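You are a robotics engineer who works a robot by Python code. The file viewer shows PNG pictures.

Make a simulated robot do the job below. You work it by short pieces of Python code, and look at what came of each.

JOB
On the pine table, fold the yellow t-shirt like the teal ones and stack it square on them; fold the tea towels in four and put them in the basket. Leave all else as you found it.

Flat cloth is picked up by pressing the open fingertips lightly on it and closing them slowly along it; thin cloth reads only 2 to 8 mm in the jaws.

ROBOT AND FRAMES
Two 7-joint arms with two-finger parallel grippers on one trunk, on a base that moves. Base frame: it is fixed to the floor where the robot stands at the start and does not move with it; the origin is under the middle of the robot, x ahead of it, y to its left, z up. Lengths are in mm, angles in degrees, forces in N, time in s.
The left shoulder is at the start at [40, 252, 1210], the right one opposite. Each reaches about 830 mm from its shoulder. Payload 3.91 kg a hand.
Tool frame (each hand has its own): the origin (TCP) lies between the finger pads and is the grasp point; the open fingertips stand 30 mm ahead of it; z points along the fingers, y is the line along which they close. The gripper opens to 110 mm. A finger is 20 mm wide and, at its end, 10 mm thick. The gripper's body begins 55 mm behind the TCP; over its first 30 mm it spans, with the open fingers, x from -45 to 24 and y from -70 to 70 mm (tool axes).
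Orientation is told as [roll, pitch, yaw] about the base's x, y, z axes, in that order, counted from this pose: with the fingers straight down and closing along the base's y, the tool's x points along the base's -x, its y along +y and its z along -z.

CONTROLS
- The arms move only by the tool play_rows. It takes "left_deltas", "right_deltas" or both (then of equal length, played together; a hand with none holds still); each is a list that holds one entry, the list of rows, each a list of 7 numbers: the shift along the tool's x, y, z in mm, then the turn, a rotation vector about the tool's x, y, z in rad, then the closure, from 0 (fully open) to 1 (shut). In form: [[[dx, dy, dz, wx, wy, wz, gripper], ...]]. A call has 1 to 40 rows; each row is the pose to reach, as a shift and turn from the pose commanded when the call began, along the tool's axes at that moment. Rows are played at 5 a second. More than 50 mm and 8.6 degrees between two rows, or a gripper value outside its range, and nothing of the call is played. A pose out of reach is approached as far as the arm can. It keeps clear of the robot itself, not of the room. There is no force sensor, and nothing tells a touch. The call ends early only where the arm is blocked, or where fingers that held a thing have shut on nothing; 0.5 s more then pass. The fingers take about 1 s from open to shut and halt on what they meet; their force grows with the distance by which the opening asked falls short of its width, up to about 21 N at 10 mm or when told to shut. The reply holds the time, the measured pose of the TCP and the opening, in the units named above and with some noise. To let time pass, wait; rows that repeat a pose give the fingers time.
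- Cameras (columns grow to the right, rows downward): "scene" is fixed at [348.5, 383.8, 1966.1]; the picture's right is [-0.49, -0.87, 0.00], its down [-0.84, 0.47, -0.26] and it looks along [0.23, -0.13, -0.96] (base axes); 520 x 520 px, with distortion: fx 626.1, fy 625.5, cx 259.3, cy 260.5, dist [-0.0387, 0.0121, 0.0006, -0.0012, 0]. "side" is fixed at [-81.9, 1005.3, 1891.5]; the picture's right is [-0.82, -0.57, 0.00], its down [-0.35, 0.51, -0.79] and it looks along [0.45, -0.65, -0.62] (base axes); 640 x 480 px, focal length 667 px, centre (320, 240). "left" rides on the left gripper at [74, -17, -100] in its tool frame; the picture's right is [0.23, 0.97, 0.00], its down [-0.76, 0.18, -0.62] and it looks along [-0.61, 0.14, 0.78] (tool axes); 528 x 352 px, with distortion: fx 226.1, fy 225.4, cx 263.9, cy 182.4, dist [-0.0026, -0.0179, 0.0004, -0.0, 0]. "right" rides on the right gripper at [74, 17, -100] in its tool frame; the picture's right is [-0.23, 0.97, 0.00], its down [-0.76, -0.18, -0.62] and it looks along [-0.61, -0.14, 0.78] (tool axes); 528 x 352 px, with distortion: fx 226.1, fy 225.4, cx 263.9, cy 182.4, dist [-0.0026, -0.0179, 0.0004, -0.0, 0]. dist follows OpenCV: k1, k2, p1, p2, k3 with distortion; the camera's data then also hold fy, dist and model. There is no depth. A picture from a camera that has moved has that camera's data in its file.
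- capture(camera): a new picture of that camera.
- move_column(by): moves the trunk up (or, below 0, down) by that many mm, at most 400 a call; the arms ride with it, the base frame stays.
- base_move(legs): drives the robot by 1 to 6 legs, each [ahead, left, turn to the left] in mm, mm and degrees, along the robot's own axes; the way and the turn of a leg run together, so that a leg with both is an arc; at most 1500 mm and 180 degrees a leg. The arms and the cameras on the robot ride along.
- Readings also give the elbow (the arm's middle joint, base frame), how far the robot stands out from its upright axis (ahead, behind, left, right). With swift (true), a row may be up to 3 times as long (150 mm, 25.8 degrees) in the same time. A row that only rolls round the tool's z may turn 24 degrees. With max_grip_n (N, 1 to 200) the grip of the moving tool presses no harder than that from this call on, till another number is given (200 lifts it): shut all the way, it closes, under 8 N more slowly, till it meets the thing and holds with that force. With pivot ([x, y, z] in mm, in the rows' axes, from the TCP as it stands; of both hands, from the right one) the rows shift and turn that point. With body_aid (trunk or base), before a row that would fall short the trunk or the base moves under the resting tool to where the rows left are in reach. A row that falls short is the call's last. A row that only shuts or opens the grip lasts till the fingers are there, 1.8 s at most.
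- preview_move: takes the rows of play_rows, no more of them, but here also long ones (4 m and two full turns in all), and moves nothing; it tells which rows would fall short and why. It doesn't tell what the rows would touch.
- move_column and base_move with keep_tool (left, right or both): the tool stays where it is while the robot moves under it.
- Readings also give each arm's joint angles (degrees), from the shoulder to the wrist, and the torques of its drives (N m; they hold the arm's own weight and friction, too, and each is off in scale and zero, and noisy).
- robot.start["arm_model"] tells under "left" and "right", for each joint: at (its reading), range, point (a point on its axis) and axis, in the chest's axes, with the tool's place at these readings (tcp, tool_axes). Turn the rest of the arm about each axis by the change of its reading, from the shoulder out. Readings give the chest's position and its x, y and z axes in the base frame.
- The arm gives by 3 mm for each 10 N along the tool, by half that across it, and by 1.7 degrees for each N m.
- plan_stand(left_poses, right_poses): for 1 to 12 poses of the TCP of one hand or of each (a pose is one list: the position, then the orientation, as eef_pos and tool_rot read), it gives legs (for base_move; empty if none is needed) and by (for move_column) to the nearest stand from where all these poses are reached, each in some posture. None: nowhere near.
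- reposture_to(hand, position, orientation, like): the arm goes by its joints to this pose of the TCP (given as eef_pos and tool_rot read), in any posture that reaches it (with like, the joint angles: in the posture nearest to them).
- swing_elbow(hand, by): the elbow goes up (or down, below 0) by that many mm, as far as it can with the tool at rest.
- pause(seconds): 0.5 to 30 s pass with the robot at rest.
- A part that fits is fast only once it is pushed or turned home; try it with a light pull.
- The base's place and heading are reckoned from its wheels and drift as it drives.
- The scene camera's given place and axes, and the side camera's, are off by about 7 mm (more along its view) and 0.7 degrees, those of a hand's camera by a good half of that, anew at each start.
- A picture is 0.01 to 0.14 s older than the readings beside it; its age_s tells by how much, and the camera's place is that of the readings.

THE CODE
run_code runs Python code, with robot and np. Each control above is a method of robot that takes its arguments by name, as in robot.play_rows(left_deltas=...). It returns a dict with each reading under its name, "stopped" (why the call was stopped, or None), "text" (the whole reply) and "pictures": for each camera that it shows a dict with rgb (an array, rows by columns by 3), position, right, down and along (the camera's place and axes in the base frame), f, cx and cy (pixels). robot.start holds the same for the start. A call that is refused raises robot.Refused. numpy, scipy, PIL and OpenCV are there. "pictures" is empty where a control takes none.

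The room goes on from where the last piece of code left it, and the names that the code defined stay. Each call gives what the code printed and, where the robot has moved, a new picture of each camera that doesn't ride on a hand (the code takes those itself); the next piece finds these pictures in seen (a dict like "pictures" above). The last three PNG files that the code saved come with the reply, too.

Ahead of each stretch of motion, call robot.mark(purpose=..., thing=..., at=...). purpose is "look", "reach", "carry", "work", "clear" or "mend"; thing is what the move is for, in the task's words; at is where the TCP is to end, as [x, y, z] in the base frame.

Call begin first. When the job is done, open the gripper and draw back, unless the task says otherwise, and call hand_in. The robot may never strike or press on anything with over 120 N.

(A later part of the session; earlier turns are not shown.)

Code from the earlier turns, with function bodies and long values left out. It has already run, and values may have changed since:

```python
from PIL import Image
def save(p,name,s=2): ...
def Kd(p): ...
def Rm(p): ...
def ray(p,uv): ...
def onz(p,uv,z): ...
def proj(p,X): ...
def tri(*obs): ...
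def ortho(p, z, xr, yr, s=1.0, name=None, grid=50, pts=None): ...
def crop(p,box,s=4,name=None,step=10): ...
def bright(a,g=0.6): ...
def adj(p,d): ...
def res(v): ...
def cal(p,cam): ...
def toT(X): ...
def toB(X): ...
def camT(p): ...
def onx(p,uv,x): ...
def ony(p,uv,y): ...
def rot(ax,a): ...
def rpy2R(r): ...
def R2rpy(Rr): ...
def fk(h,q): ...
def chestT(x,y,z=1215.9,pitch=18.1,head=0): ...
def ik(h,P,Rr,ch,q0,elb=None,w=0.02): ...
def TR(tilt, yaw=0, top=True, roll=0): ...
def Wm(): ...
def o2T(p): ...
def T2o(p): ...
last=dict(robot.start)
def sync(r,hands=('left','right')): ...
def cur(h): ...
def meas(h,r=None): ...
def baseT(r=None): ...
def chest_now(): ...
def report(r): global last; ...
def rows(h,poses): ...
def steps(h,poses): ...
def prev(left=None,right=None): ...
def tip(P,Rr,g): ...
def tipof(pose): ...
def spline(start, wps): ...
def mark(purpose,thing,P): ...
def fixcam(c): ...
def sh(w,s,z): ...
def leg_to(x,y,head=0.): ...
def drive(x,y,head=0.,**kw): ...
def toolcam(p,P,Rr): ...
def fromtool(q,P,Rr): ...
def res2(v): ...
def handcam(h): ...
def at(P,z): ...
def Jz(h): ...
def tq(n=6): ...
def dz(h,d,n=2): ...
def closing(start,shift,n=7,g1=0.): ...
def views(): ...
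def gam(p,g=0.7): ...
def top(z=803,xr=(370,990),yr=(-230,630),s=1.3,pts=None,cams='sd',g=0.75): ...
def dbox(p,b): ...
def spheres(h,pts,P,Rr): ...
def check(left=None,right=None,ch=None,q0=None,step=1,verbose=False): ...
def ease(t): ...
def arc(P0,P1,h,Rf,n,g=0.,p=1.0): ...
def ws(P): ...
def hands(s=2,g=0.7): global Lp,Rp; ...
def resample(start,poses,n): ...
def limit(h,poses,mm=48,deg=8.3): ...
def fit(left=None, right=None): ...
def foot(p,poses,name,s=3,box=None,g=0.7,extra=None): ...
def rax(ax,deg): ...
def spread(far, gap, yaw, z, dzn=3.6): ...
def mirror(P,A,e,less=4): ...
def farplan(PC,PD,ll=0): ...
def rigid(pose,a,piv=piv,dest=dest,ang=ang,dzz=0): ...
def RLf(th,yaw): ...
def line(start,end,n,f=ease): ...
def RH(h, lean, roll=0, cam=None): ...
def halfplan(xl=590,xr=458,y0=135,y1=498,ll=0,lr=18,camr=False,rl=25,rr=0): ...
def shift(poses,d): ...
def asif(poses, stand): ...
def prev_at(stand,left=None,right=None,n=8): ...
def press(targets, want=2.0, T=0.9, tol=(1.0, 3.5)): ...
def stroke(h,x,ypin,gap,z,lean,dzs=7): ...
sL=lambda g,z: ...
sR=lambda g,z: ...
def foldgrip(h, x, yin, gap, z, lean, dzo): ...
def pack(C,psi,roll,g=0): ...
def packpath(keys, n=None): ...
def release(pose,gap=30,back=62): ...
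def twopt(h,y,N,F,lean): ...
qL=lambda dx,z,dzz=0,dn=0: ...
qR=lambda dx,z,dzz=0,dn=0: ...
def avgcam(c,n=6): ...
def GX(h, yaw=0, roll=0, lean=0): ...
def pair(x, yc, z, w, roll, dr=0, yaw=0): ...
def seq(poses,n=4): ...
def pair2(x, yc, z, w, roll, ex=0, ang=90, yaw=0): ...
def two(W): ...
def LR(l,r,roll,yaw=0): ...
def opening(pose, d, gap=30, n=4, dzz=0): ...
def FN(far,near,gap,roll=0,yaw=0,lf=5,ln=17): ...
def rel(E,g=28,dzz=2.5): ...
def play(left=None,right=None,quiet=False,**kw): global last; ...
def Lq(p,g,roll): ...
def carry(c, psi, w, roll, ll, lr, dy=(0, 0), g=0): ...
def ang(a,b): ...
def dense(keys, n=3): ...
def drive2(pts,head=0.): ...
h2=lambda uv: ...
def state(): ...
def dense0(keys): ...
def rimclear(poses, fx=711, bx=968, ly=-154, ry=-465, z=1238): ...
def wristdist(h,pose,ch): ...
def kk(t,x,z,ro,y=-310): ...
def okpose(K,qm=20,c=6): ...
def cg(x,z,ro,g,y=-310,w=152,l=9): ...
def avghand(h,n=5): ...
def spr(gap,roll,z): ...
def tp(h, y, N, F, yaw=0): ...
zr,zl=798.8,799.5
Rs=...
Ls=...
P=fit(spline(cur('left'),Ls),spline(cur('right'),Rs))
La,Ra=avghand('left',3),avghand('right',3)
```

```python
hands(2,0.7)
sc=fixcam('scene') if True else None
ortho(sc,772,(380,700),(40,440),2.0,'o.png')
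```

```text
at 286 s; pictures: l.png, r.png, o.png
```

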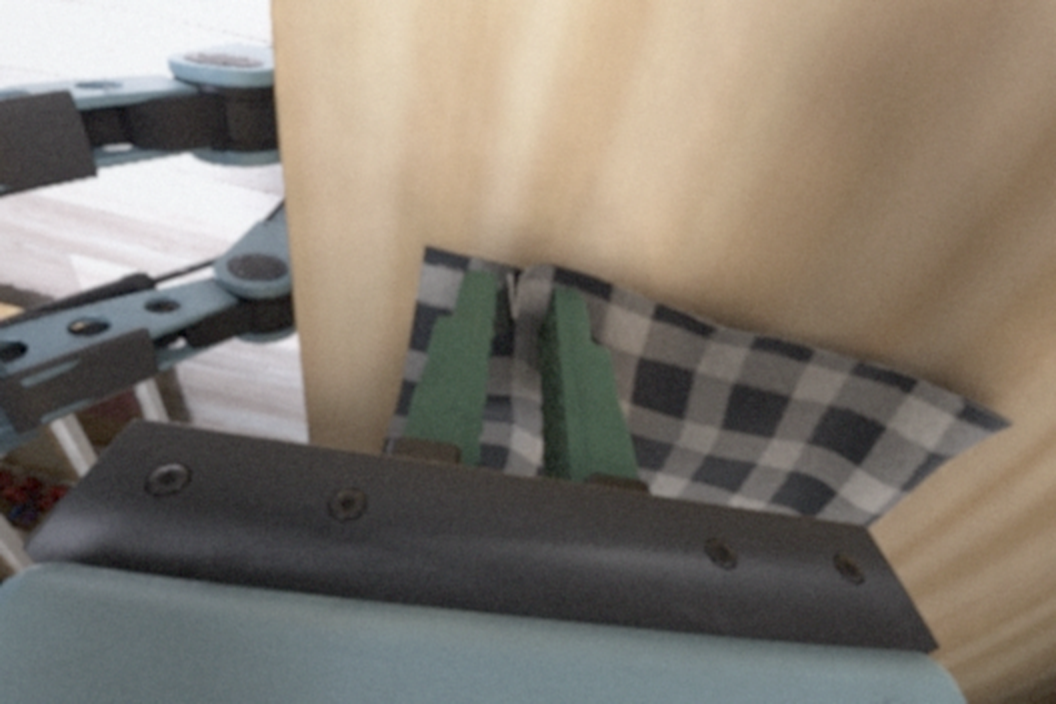

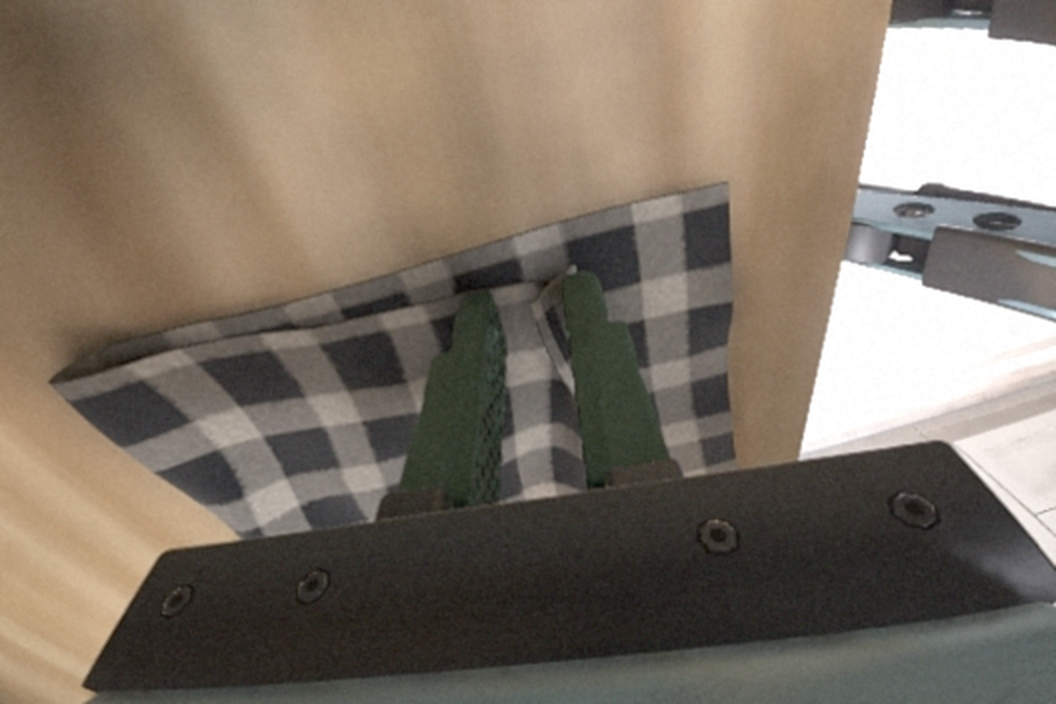

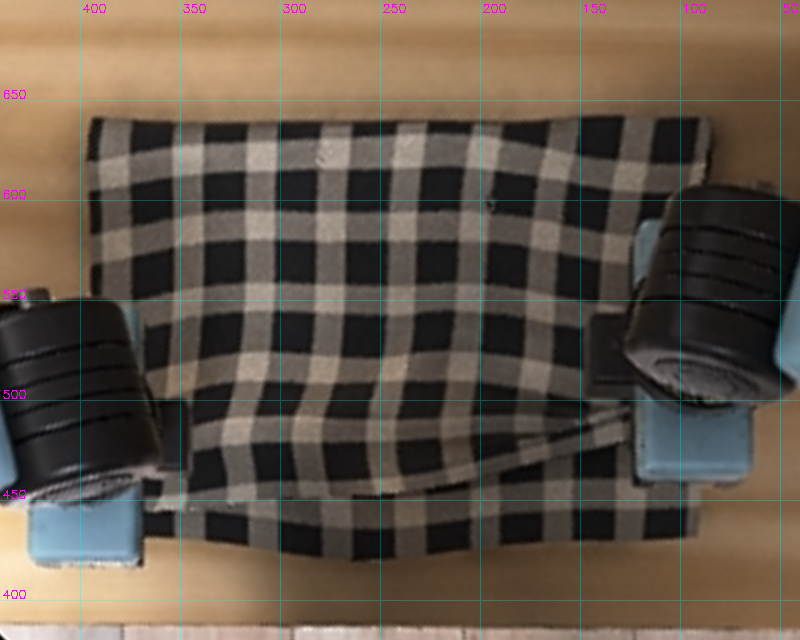

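```python
mark('work','tea towel',(471,116,830))
Rs=seq([tp('right',116,(479,zr+4.5),(510,zr)),tp('right',116,(463,zr+3.2),(510,zr)),tp('right',116,(448,zr+1.6),(510,zr)),tp('right',116,(434,zr+0.3),(510,zr))],3)[1:]
play(right=Rs+[Rs[-1]])
hands()
```

```text
t 288.6 stopped None base [ 82.  203.5   0.3] chest z 1216.5
  left tip [463.7 379.  802.7] err [-1.2 -0.9  2.1] ang 0.2 gap 16.3 elb [ 389.  641. 1158.] q [ 100   38 -114  110   78  -66  -16] tq [13.71, 0.54, 5.15, 1.23, -0.14, 0.12, 0.11]
  right tip [471.5 116.1 800.4] err [-0.6  0.1  1.5] ang 0.2 gap 66.6 elb [ 434. -154. 1165.] q [ 102   23 -118  106   75  -63   -2] tq [14.1, 0.73, 7.44, 2.44, 0.1, -0.12, -0.23]
at 289 s; pictures: scene, side, l.png, r.png
```

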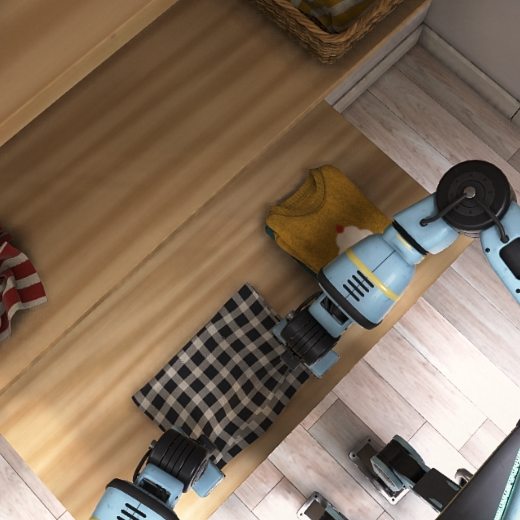

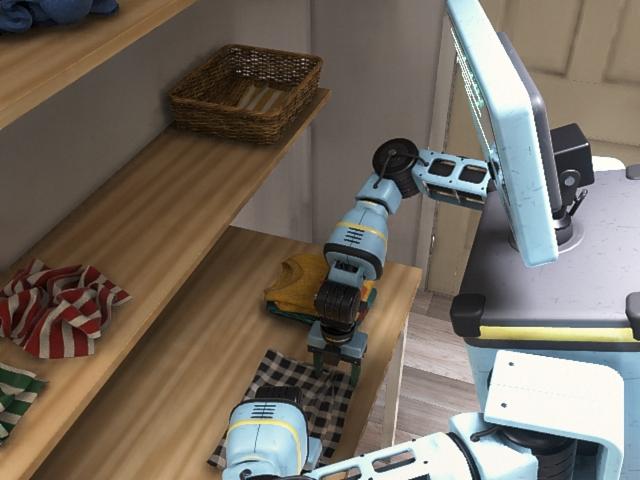

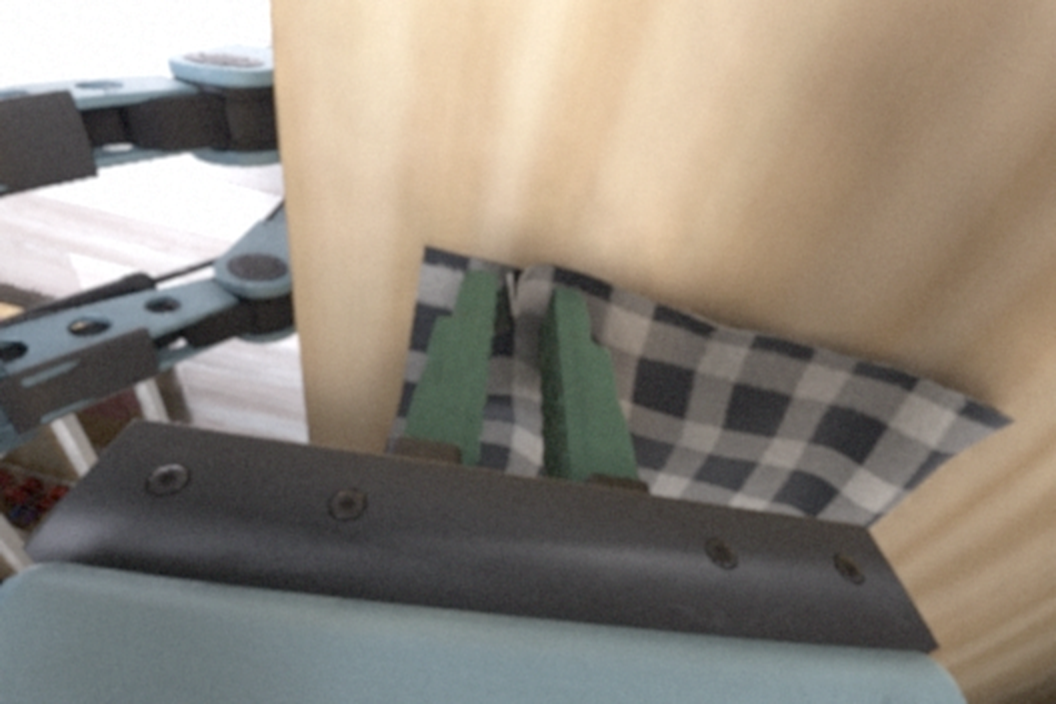

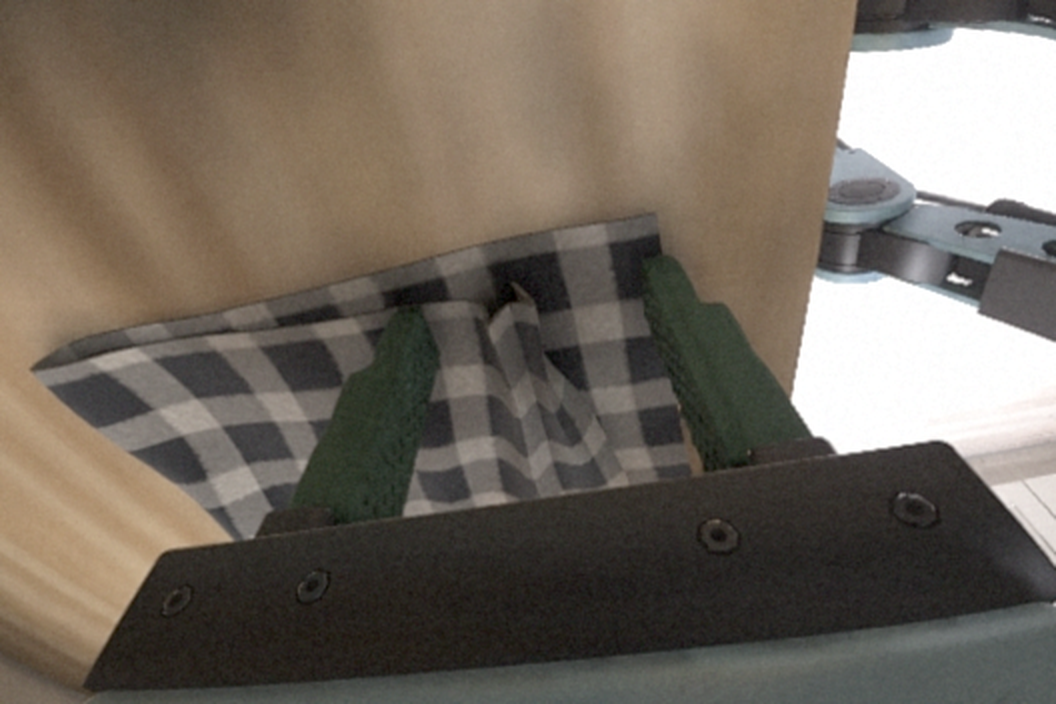

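```python
Ra=avghand('right',6); La=avghand('left',6)
g=gam(Ra,0.6); im=g['rgb'] if isinstance(g,dict) else g
Image.fromarray(im[90:260,170:370]).resize((1200,1020),Image.BICUBIC).save('r.png')
g=gam(La,0.6); im=g['rgb'] if isinstance(g,dict) else g
Image.fromarray(im[100:250,190:340]).resize((1050,1050),Image.BICUBIC).save('l.png')
sc=avgcam('scene'); ortho(sc,772,(380,700),(40,440),2.5,'o.png')
```

```text
at 289 s; pictures: r.png, l.png, o.png
```

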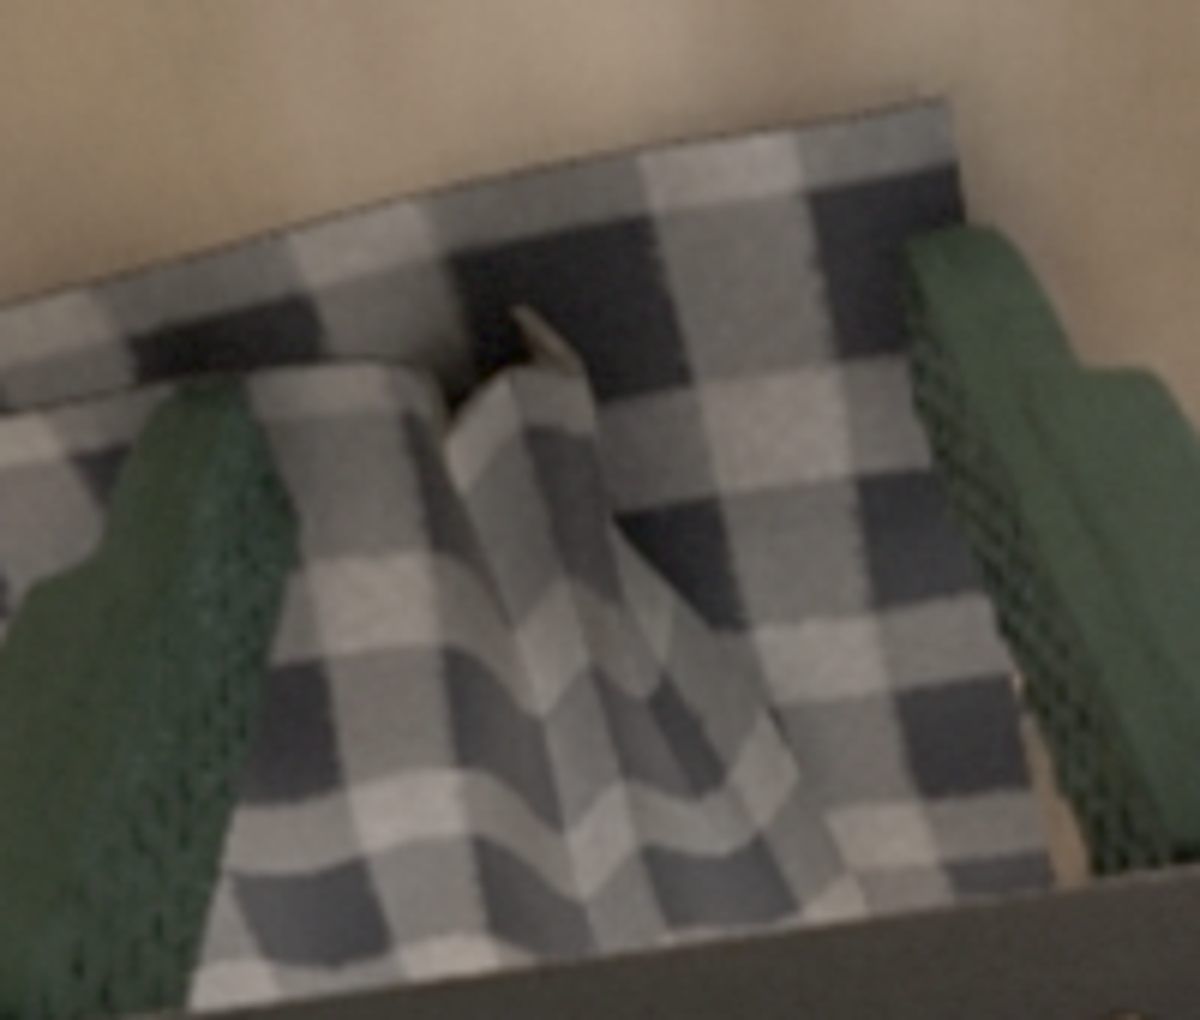

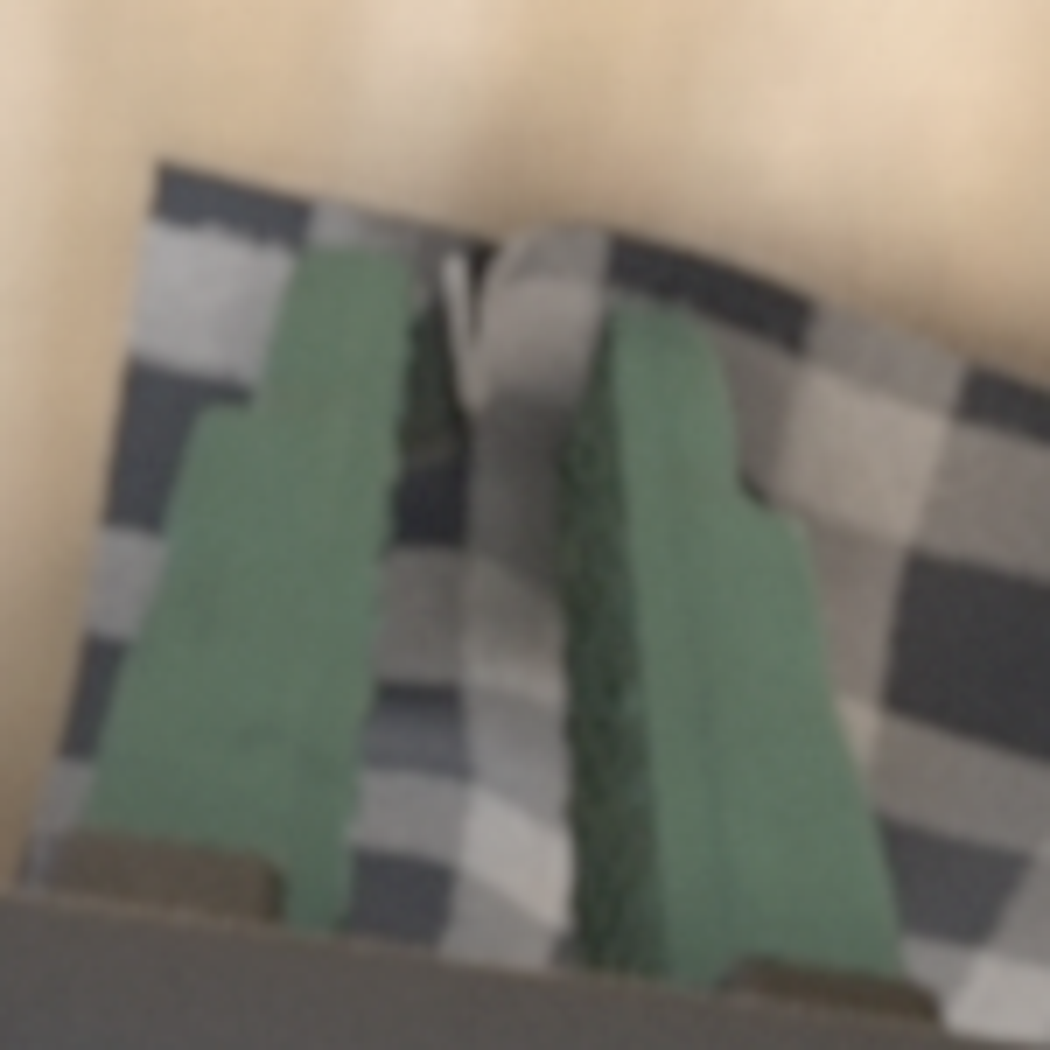

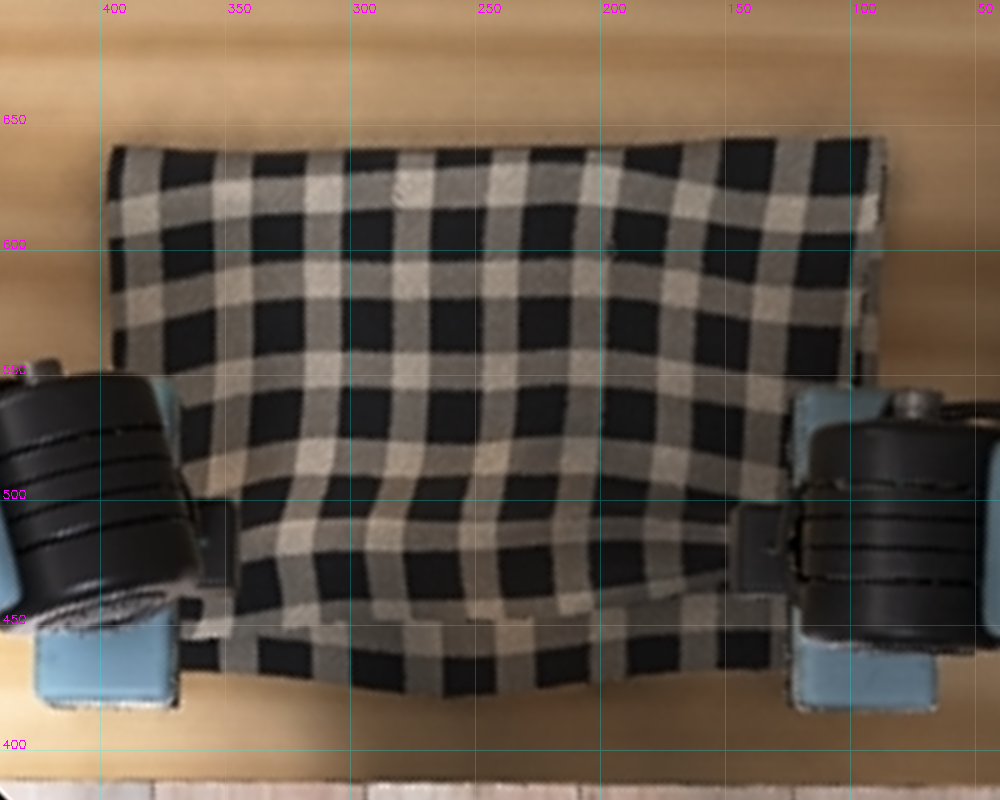

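```python
print(Ra['position'].round(1),La['position'].round(1))
def c6(u,v): return ((u+0.5)/6-0.5+170,(v+0.5)/6-0.5+90)
pts={'foot1':(385,365),'apex1':(447,450),'val':(510,372),'apex2':(582,372),'corner':(520,308),'apex1b':(540,712),'valb':(590,660),'ap2b':(650,690),'apex1c':(580,890),'valc':(620,790),'fe':(615,515),'fe2':(770,710),'lowcorner':(945,97),'fingerN':(935,228),'fingerF':(215,375)}
for k,p in pts.items():
    print(k,[onz(Ra,c6(*p),z).round(1)[:2].tolist() for z in (772+27.5*0,777,782,787)] )
print(tipof(meas('right',last)) if False else '')
for z in (772,798): print(z,onz(Ra,c6(935,228),z).round(1),onz(Ra,c6(945,97),z).round(1))
```

```text
[456.7  40.4 925.3] [459.8 456.7 933.3]
foot1 [[498.6, 123.3], [497.2, 120.6], [495.8, 117.9], [494.5, 115.2]]
apex1 [[494.4, 137.9], [493.2, 134.8], [491.9, 131.6], [490.7, 128.4]]
val [[483.0, 128.0], [482.2, 125.1], [481.3, 122.3], [480.5, 119.4]]
apex2 [[473.9, 130.1], [473.3, 127.2], [472.8, 124.2], [472.2, 121.3]]
corner [[479.5, 119.2], [478.8, 116.6], [478.0, 114.1], [477.3, 111.5]]
apex1b [[493.8, 189.7], [492.6, 184.8], [491.4, 179.9], [490.1, 175.1]]
valb [[483.7, 180.4], [482.8, 175.9], [481.9, 171.3], [481.0, 166.7]]
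ap2b [[475.8, 188.9], [475.2, 184.0], [474.6, 179.2], [474.0, 174.3]]
apex1c [[497.3, 235.3], [496.0, 228.9], [494.6, 222.5], [493.3, 216.2]]
valc [[485.0, 210.7], [484.1, 205.1], [483.2, 199.6], [482.2, 194.0]]
fe [[474.3, 153.9], [473.8, 150.2], [473.2, 146.5], [472.6, 142.8]]
fe2 [[458.1, 197.5], [458.0, 192.4], [458.0, 187.3], [457.9, 182.2]]
lowcorner [[425.8, 103.9], [426.8, 101.8], [427.8, 99.8], [428.8, 97.7]]
fingerN [[427.8, 119.9], [428.8, 117.3], [429.7, 114.7], [430.6, 112.2]]
fingerF [[520.6, 119.8], [518.5, 117.2], [516.4, 114.6], [514.3, 112.0]]

772 [427.8 119.9 772. ] [425.8 103.9 772. ]
798 [432.7 106.4 798. ] [431.   93.1 798. ]
at 289 s; pictures: none, as the robot has not moved
```

```python
for k,p in pts.items():
    print(k,[onz(Ra,c6(*p),z).round(1)[:2].tolist() for z in (800,805,810,815)] )
ortho(sc,801,(380,700),(40,440),2.5,'o.png')
ortho(gam(Ra,0.6),801,(410,540),(70,220),7,'r.png',grid=10);
```

```text
foot1 [[490.9, 108.2], [489.5, 105.5], [488.2, 102.8], [486.8, 100.1]]
apex1 [[487.5, 120.1], [486.3, 116.9], [485.0, 113.8], [483.8, 110.6]]
val [[478.2, 112.0], [477.4, 109.1], [476.5, 106.3], [475.6, 103.4]]
apex2 [[470.7, 113.7], [470.2, 110.8], [469.6, 107.9], [469.1, 104.9]]
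corner [[475.3, 104.8], [474.6, 102.2], [473.8, 99.7], [473.1, 97.1]]
apex1b [[487.0, 162.4], [485.8, 157.5], [484.6, 152.7], [483.4, 147.8]]
valb [[478.7, 154.9], [477.8, 150.3], [477.0, 145.7], [476.1, 141.2]]
ap2b [[472.3, 161.7], [471.7, 156.9], [471.1, 152.0], [470.5, 147.2]]
apex1c [[489.9, 199.7], [488.5, 193.3], [487.2, 186.9], [485.9, 180.6]]
valc [[479.8, 179.6], [478.9, 174.0], [478.0, 168.5], [477.1, 162.9]]
fe [[471.1, 133.2], [470.5, 129.5], [470.0, 125.8], [469.4, 122.1]]
fe2 [[457.8, 168.8], [457.8, 163.7], [457.7, 158.6], [457.7, 153.5]]
lowcorner [[431.4, 92.3], [432.4, 90.2], [433.4, 88.2], [434.5, 86.1]]
fingerN [[433.1, 105.4], [434.0, 102.8], [435.0, 100.2], [435.9, 97.6]]
fingerF [[508.9, 105.3], [506.8, 102.7], [504.7, 100.1], [502.7, 97.5]]
at 289 s; pictures: o.png, r.png
```

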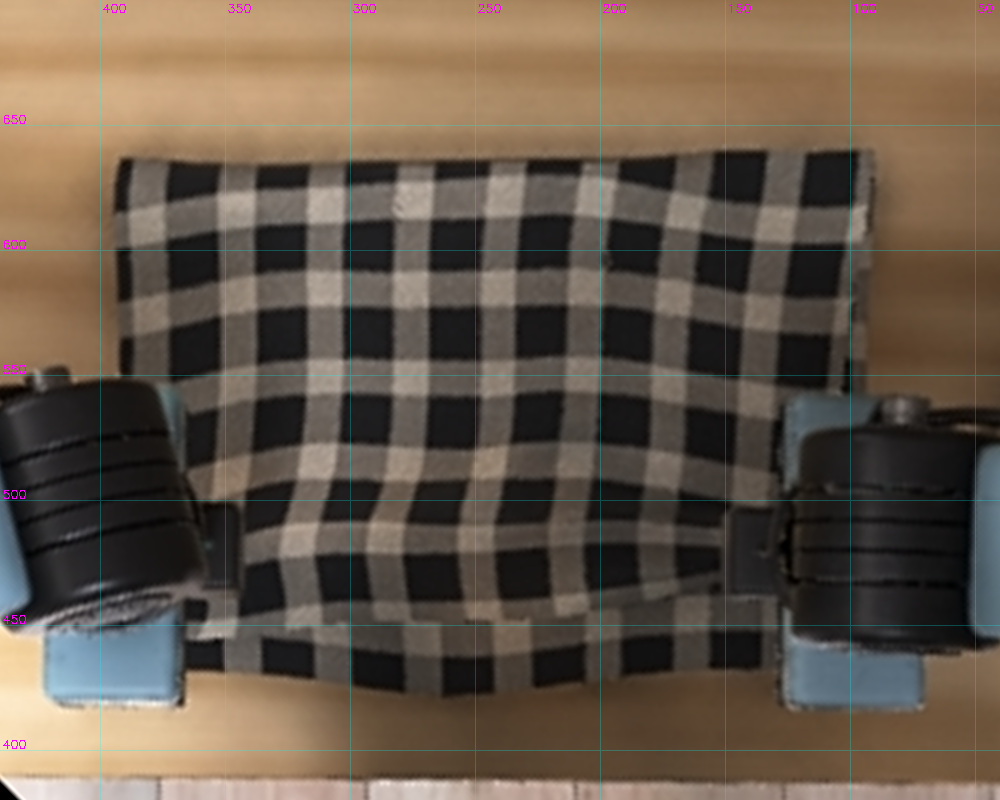

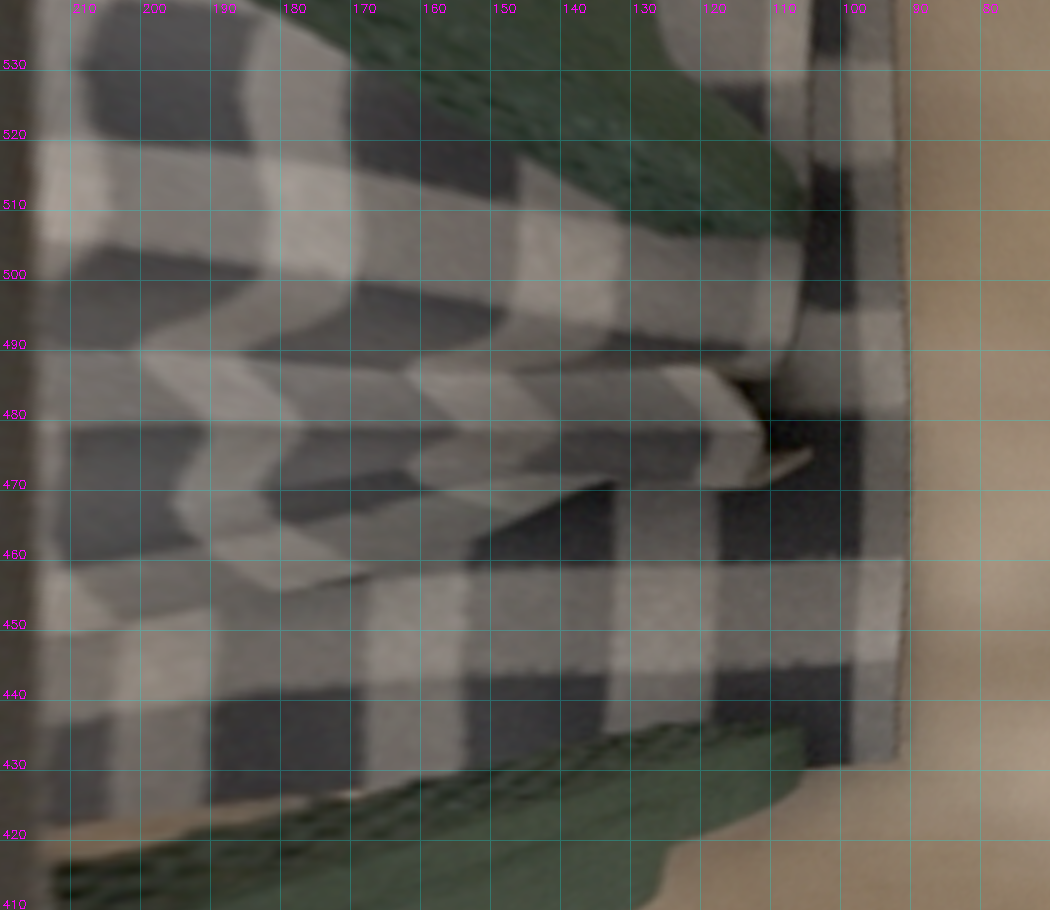

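```python
mark('reach','tea towel',(463,119,833))
Rs=spline(cur('right'),[(0.4,tp('right',117,(436,815),(508,815))),(0.8,tp('right',119,(446,822),(478,822)))])
play(right=Rs)
Ra=avghand('right',4); ortho(gam(Ra,0.6),801,(410,540),(70,220),7,'r.png',grid=10); save(gam(Ra,0.6),'r2.png',2)
```

```text
t 290.2 stopped None base [ 82.  203.5   0.3] chest z 1217.0
  left tip [463.8 379.  802.7] err [-1.1 -0.9  2.1] ang 0.2 gap 16.3 elb [ 389.  641. 1158.] q [ 100   38 -114  110   78  -66  -16] tq [13.93, 0.75, 5.11, 1.31, -0.14, 0.12, 0.11]
  right tip [461.4 119.6 822.4] err [-0.7  0.5  0.4] ang 0.1 gap 21.8 elb [ 435. -155. 1180.] q [ 105   24 -117  110   76  -64    1] tq [14.79, 0.33, 8.63, 2.35, 0.09, -0.24, -0.33]
at 290 s; pictures: scene, side, r.png, r2.png
```

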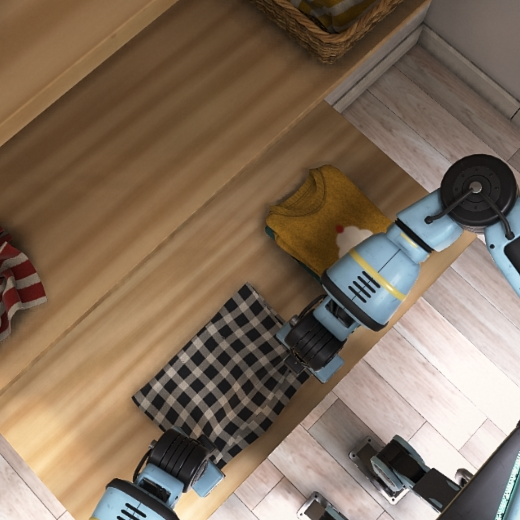

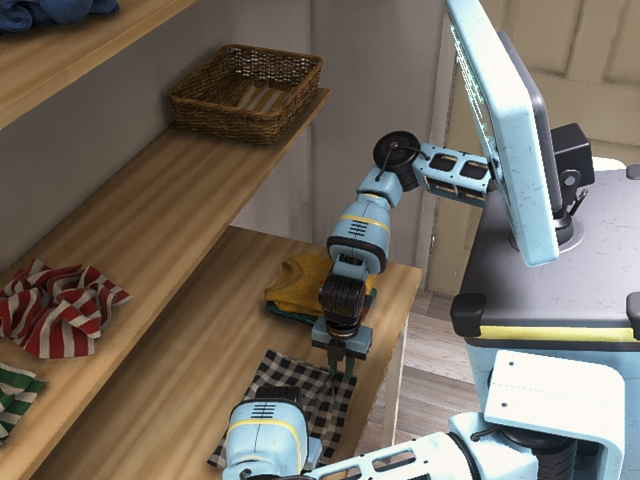

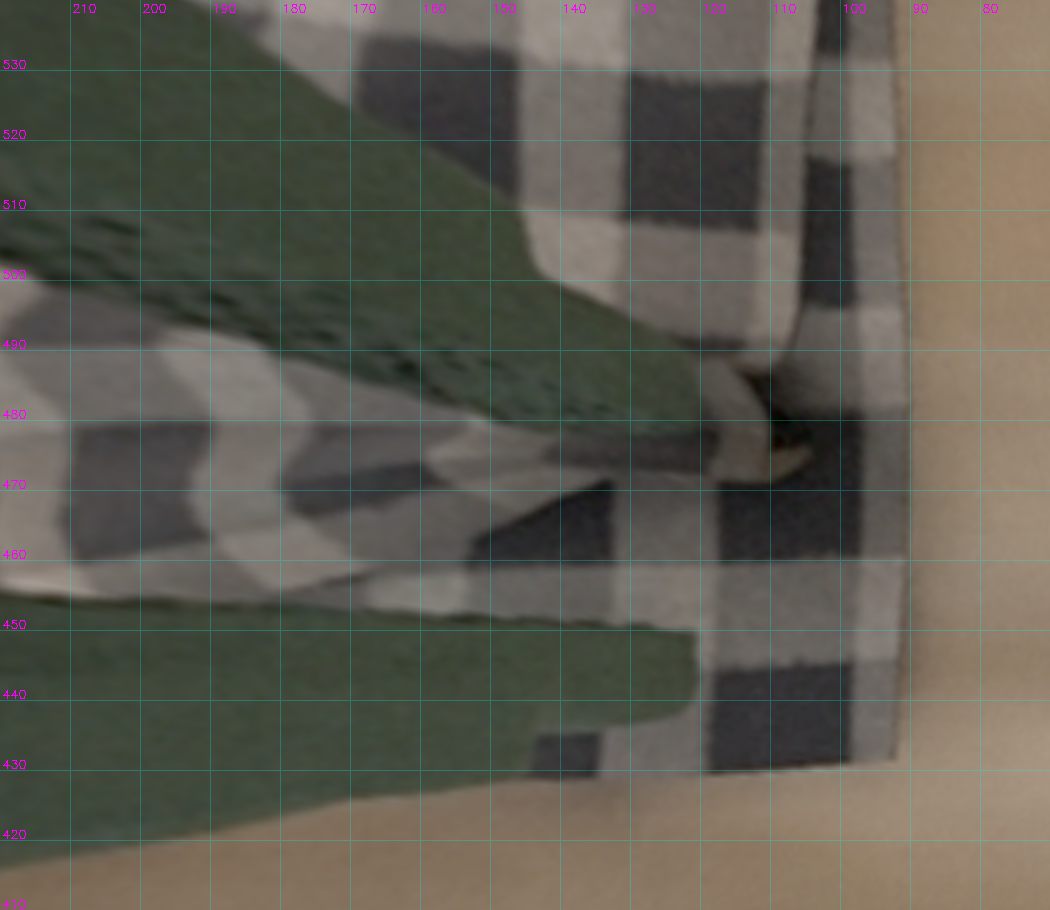

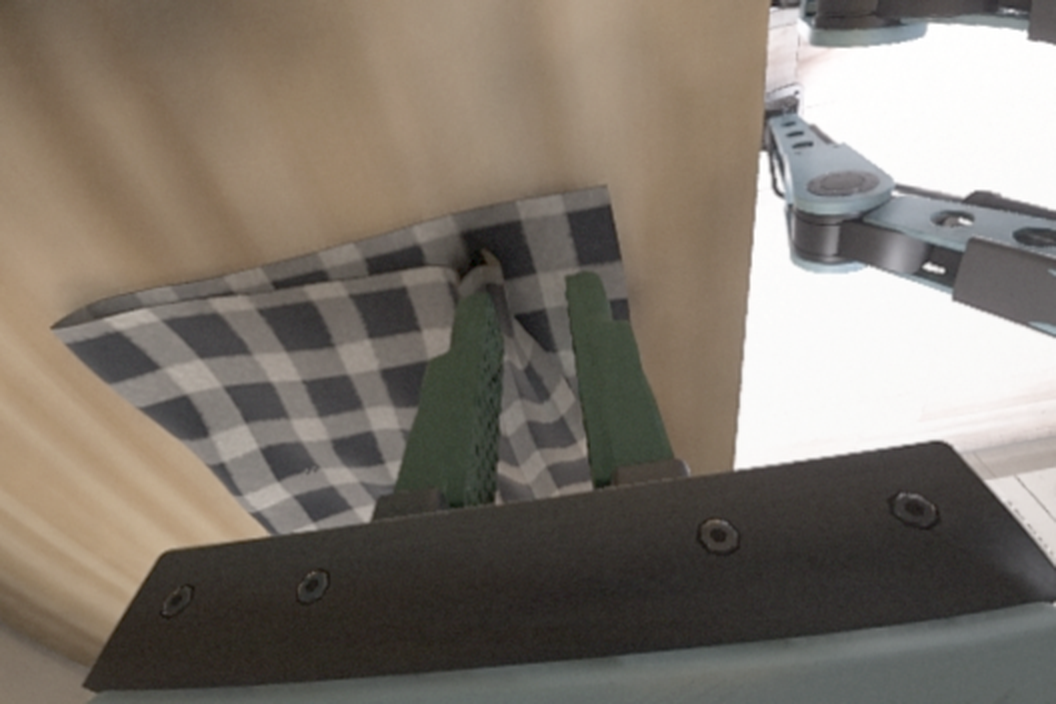

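```python
mark('reach','tea towel',(468,119,833))
a=tp('right',119,(448,803),(479,803))
Rs=line(cur('right'),a,4)
Rs+=closing(a,(6,0,0),5)
l0=cur('left'); l1=tp('left',380,(451,803.2),(479,803.2))
Ls=[l0]*2+line(l0,l1,2)+closing(l1,(-4,0,0),5)
play(left=Ls+[Ls[-1]],right=Rs+[Rs[-1]])
hands()
```

```text
t 292.5 stopped None base [ 82.  203.5   0.3] chest z 1216.9
  left tip [460.2 379.8 803.8] err [-0.8 -0.1  0.6] ang 0.2 gap 2.7 elb [ 387.  646. 1163.] q [ 101   39 -116  114   70  -65   -9] tq [13.23, 0.87, 5.0, 2.08, 0.14, -0.07, 0.09]
  right tip [468.5 119.5 803.6] err [-1.   0.5  0.6] ang 0.2 gap 3.1 elb [ 436. -152. 1168.] q [ 103   23 -118  107   75  -63   -1] tq [15.25, 0.78, 8.57, 2.28, 0.01, -0.18, -0.27]
at 293 s; pictures: scene, side, l.png, r.png
```

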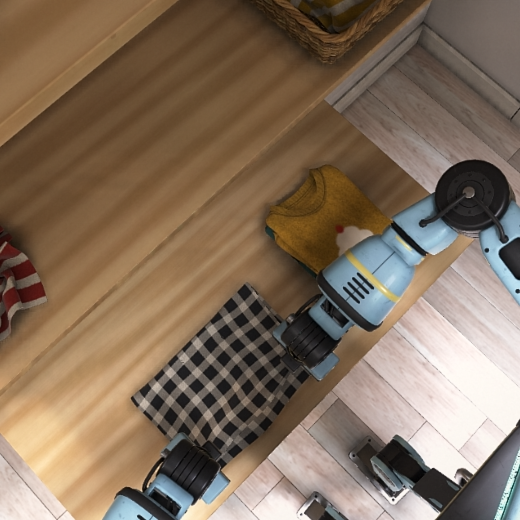

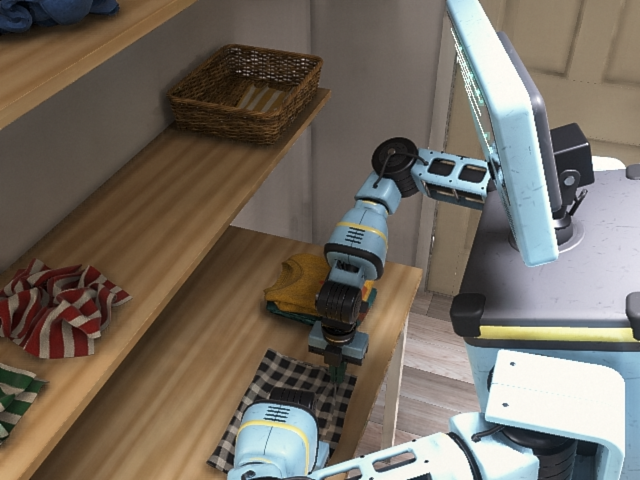

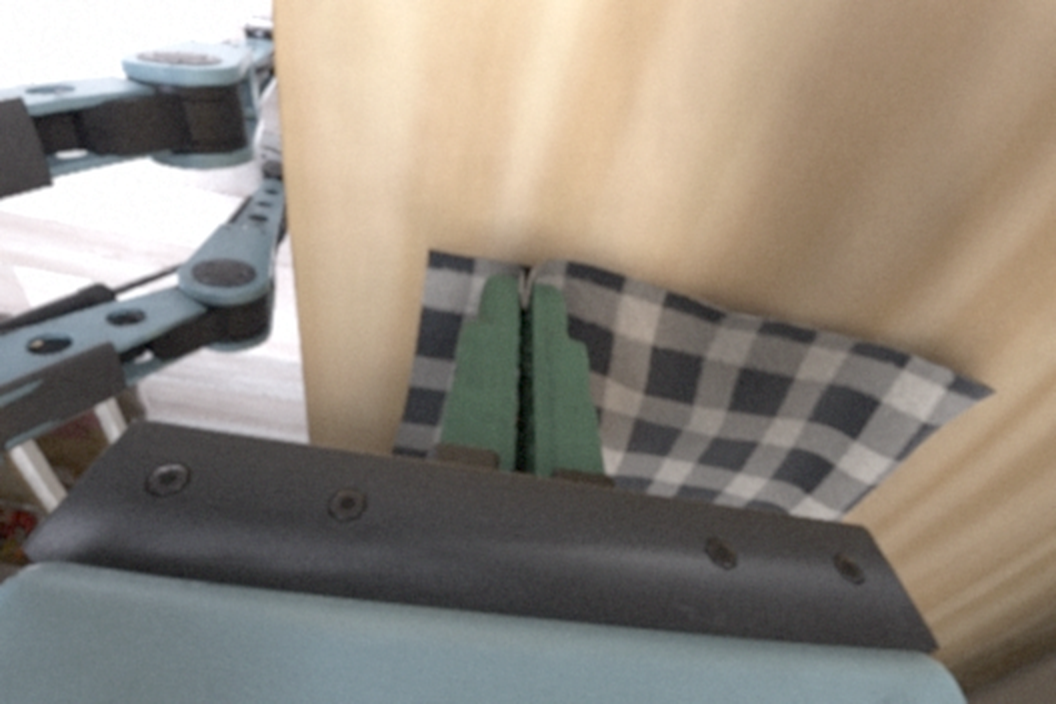

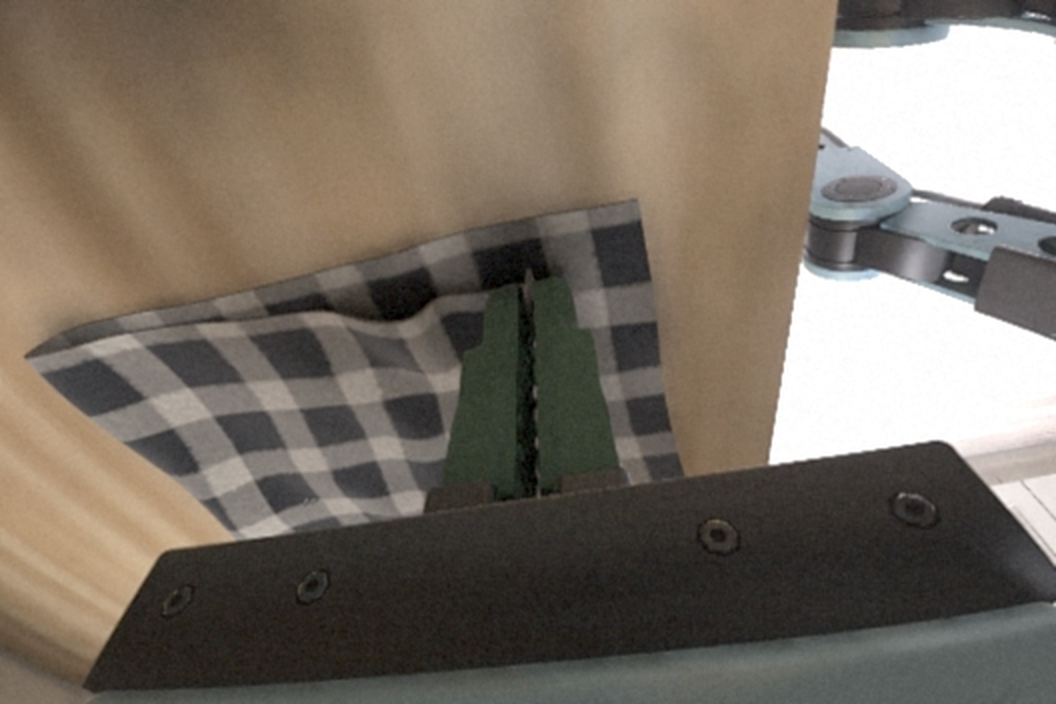

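```python
mark('work','tea towel',(487,380,930))
W=[(0.6,LR((494,380,858),(493,117,858),4)),(0.6,LR((487,380,900),(484,114,900),4))]
play(**two(W))
sc=avgcam('scene',3); ortho(sc,801,(380,700),(40,440),2.5,'o.png'); hands()
```

```text
t 294.2 stopped None base [ 81.9 203.5   0.3] chest z 1217.3
  left tip [485.7 379.3 900.5] err [-1.4 -0.6  0.5] ang 0.3 gap 2.7 elb [ 379.  661. 1211.] q [ 110   43 -110  120   78  -72  -11] tq [14.71, -0.56, 6.63, 0.64, -0.09, -0.08, 0.1]
  right tip [483.2 114.5 900.2] err [-0.8  0.4  0.2] ang 0.2 gap 3.1 elb [ 429. -174. 1227.] q [ 113   27 -112  115   81  -70    0] tq [14.97, -0.13, 8.92, 1.05, 0.05, -0.32, -0.34]
at 294 s; pictures: scene, side, o.png, l.png, r.png
```

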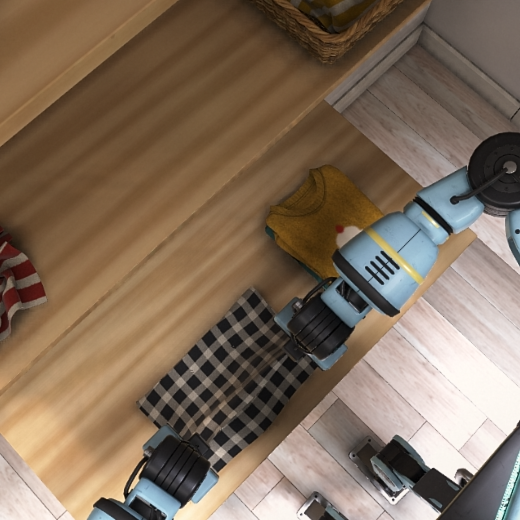

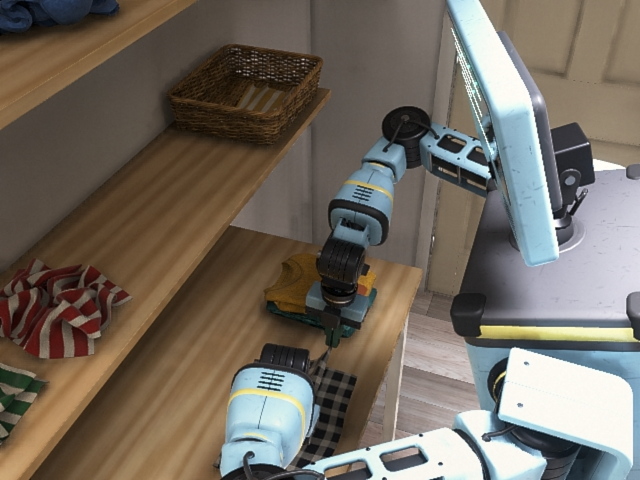

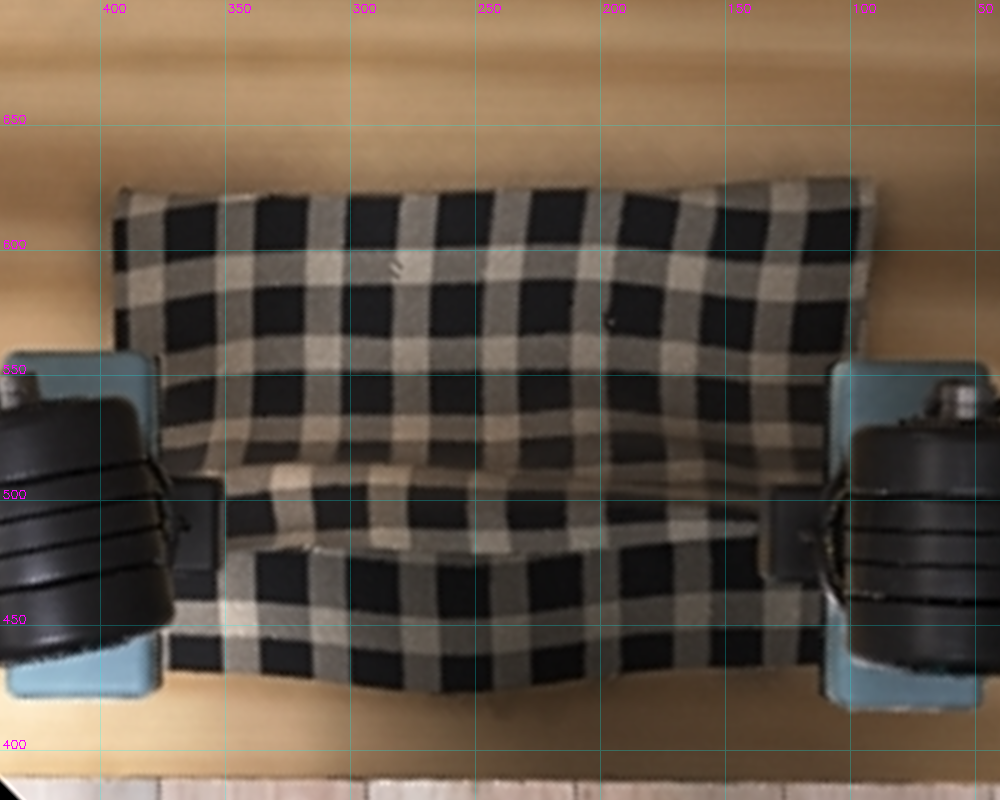

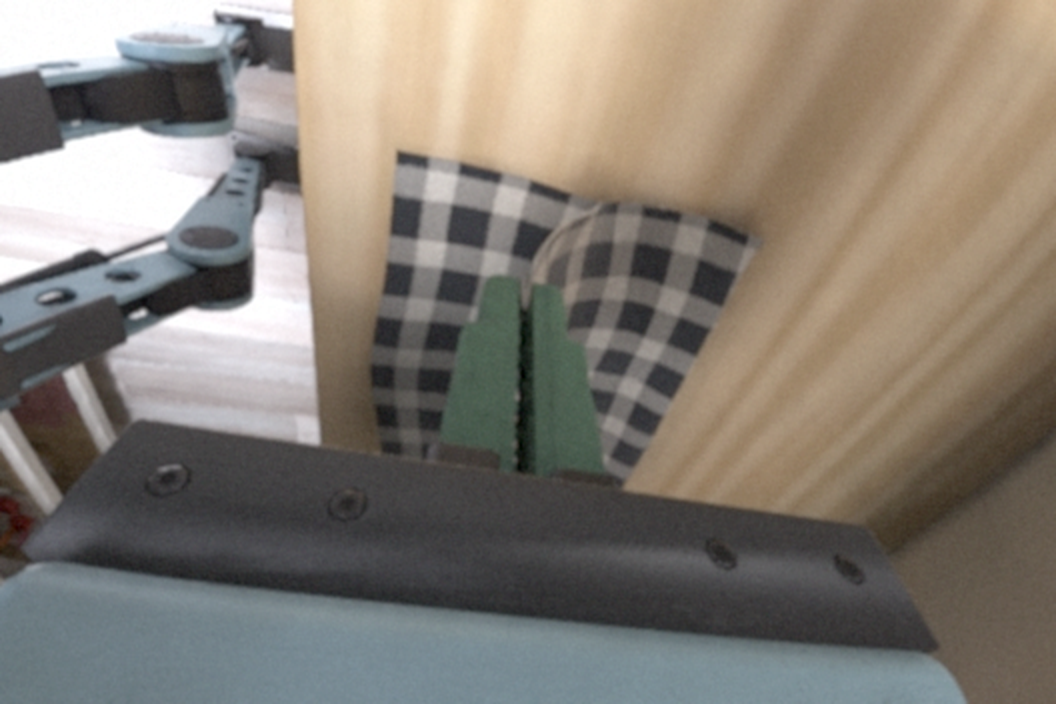

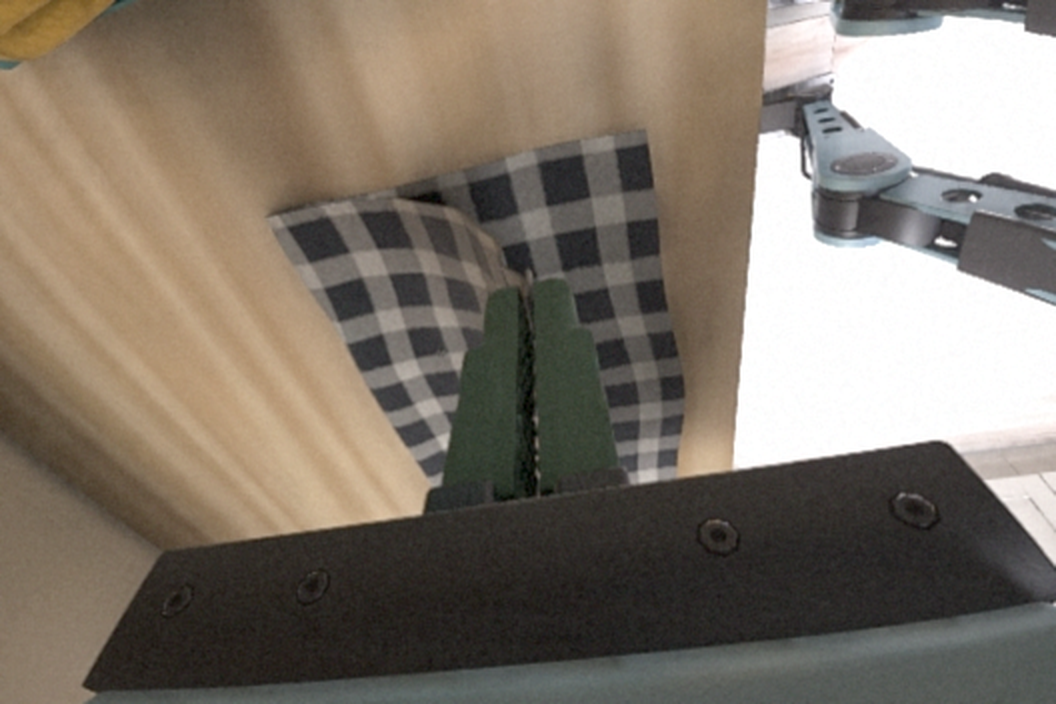

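```python
mark('work','tea towel',(437,380,833))
W=[(0.6,LR((457,380,850),(454,112,850),3)),(0.4,LR((441,380,818),(437,111,818),1)),(0.4,LR((437,380,803.5),(433,111,803),0))]
play(**two(W))
sc=avgcam('scene',3); ortho(sc,801,(380,700),(40,440),2.5,'o.png'); hands()
```

```text
t 296.1 stopped None base [ 82.  203.5   0.3] chest z 1217.0
  left tip [436.6 379.4 804.7] err [-0.5 -0.4  1.2] ang 0.4 gap 2.7 elb [ 381.  653. 1161.] q [ 100   41 -117  119   68  -65   -6] tq [12.18, 1.38, 4.39, 2.18, -0.02, -0.24, 0.14]
  right tip [432.4 111.4 803.6] err [-0.7  0.5  0.6] ang 0.4 gap 3.1 elb [ 432. -162. 1166.] q [ 102   24 -119  114   71  -64    6] tq [13.46, 0.0, 7.58, 2.33, -0.03, -0.27, -0.25]
at 296 s; pictures: scene, side, o.png, l.png, r.png
```

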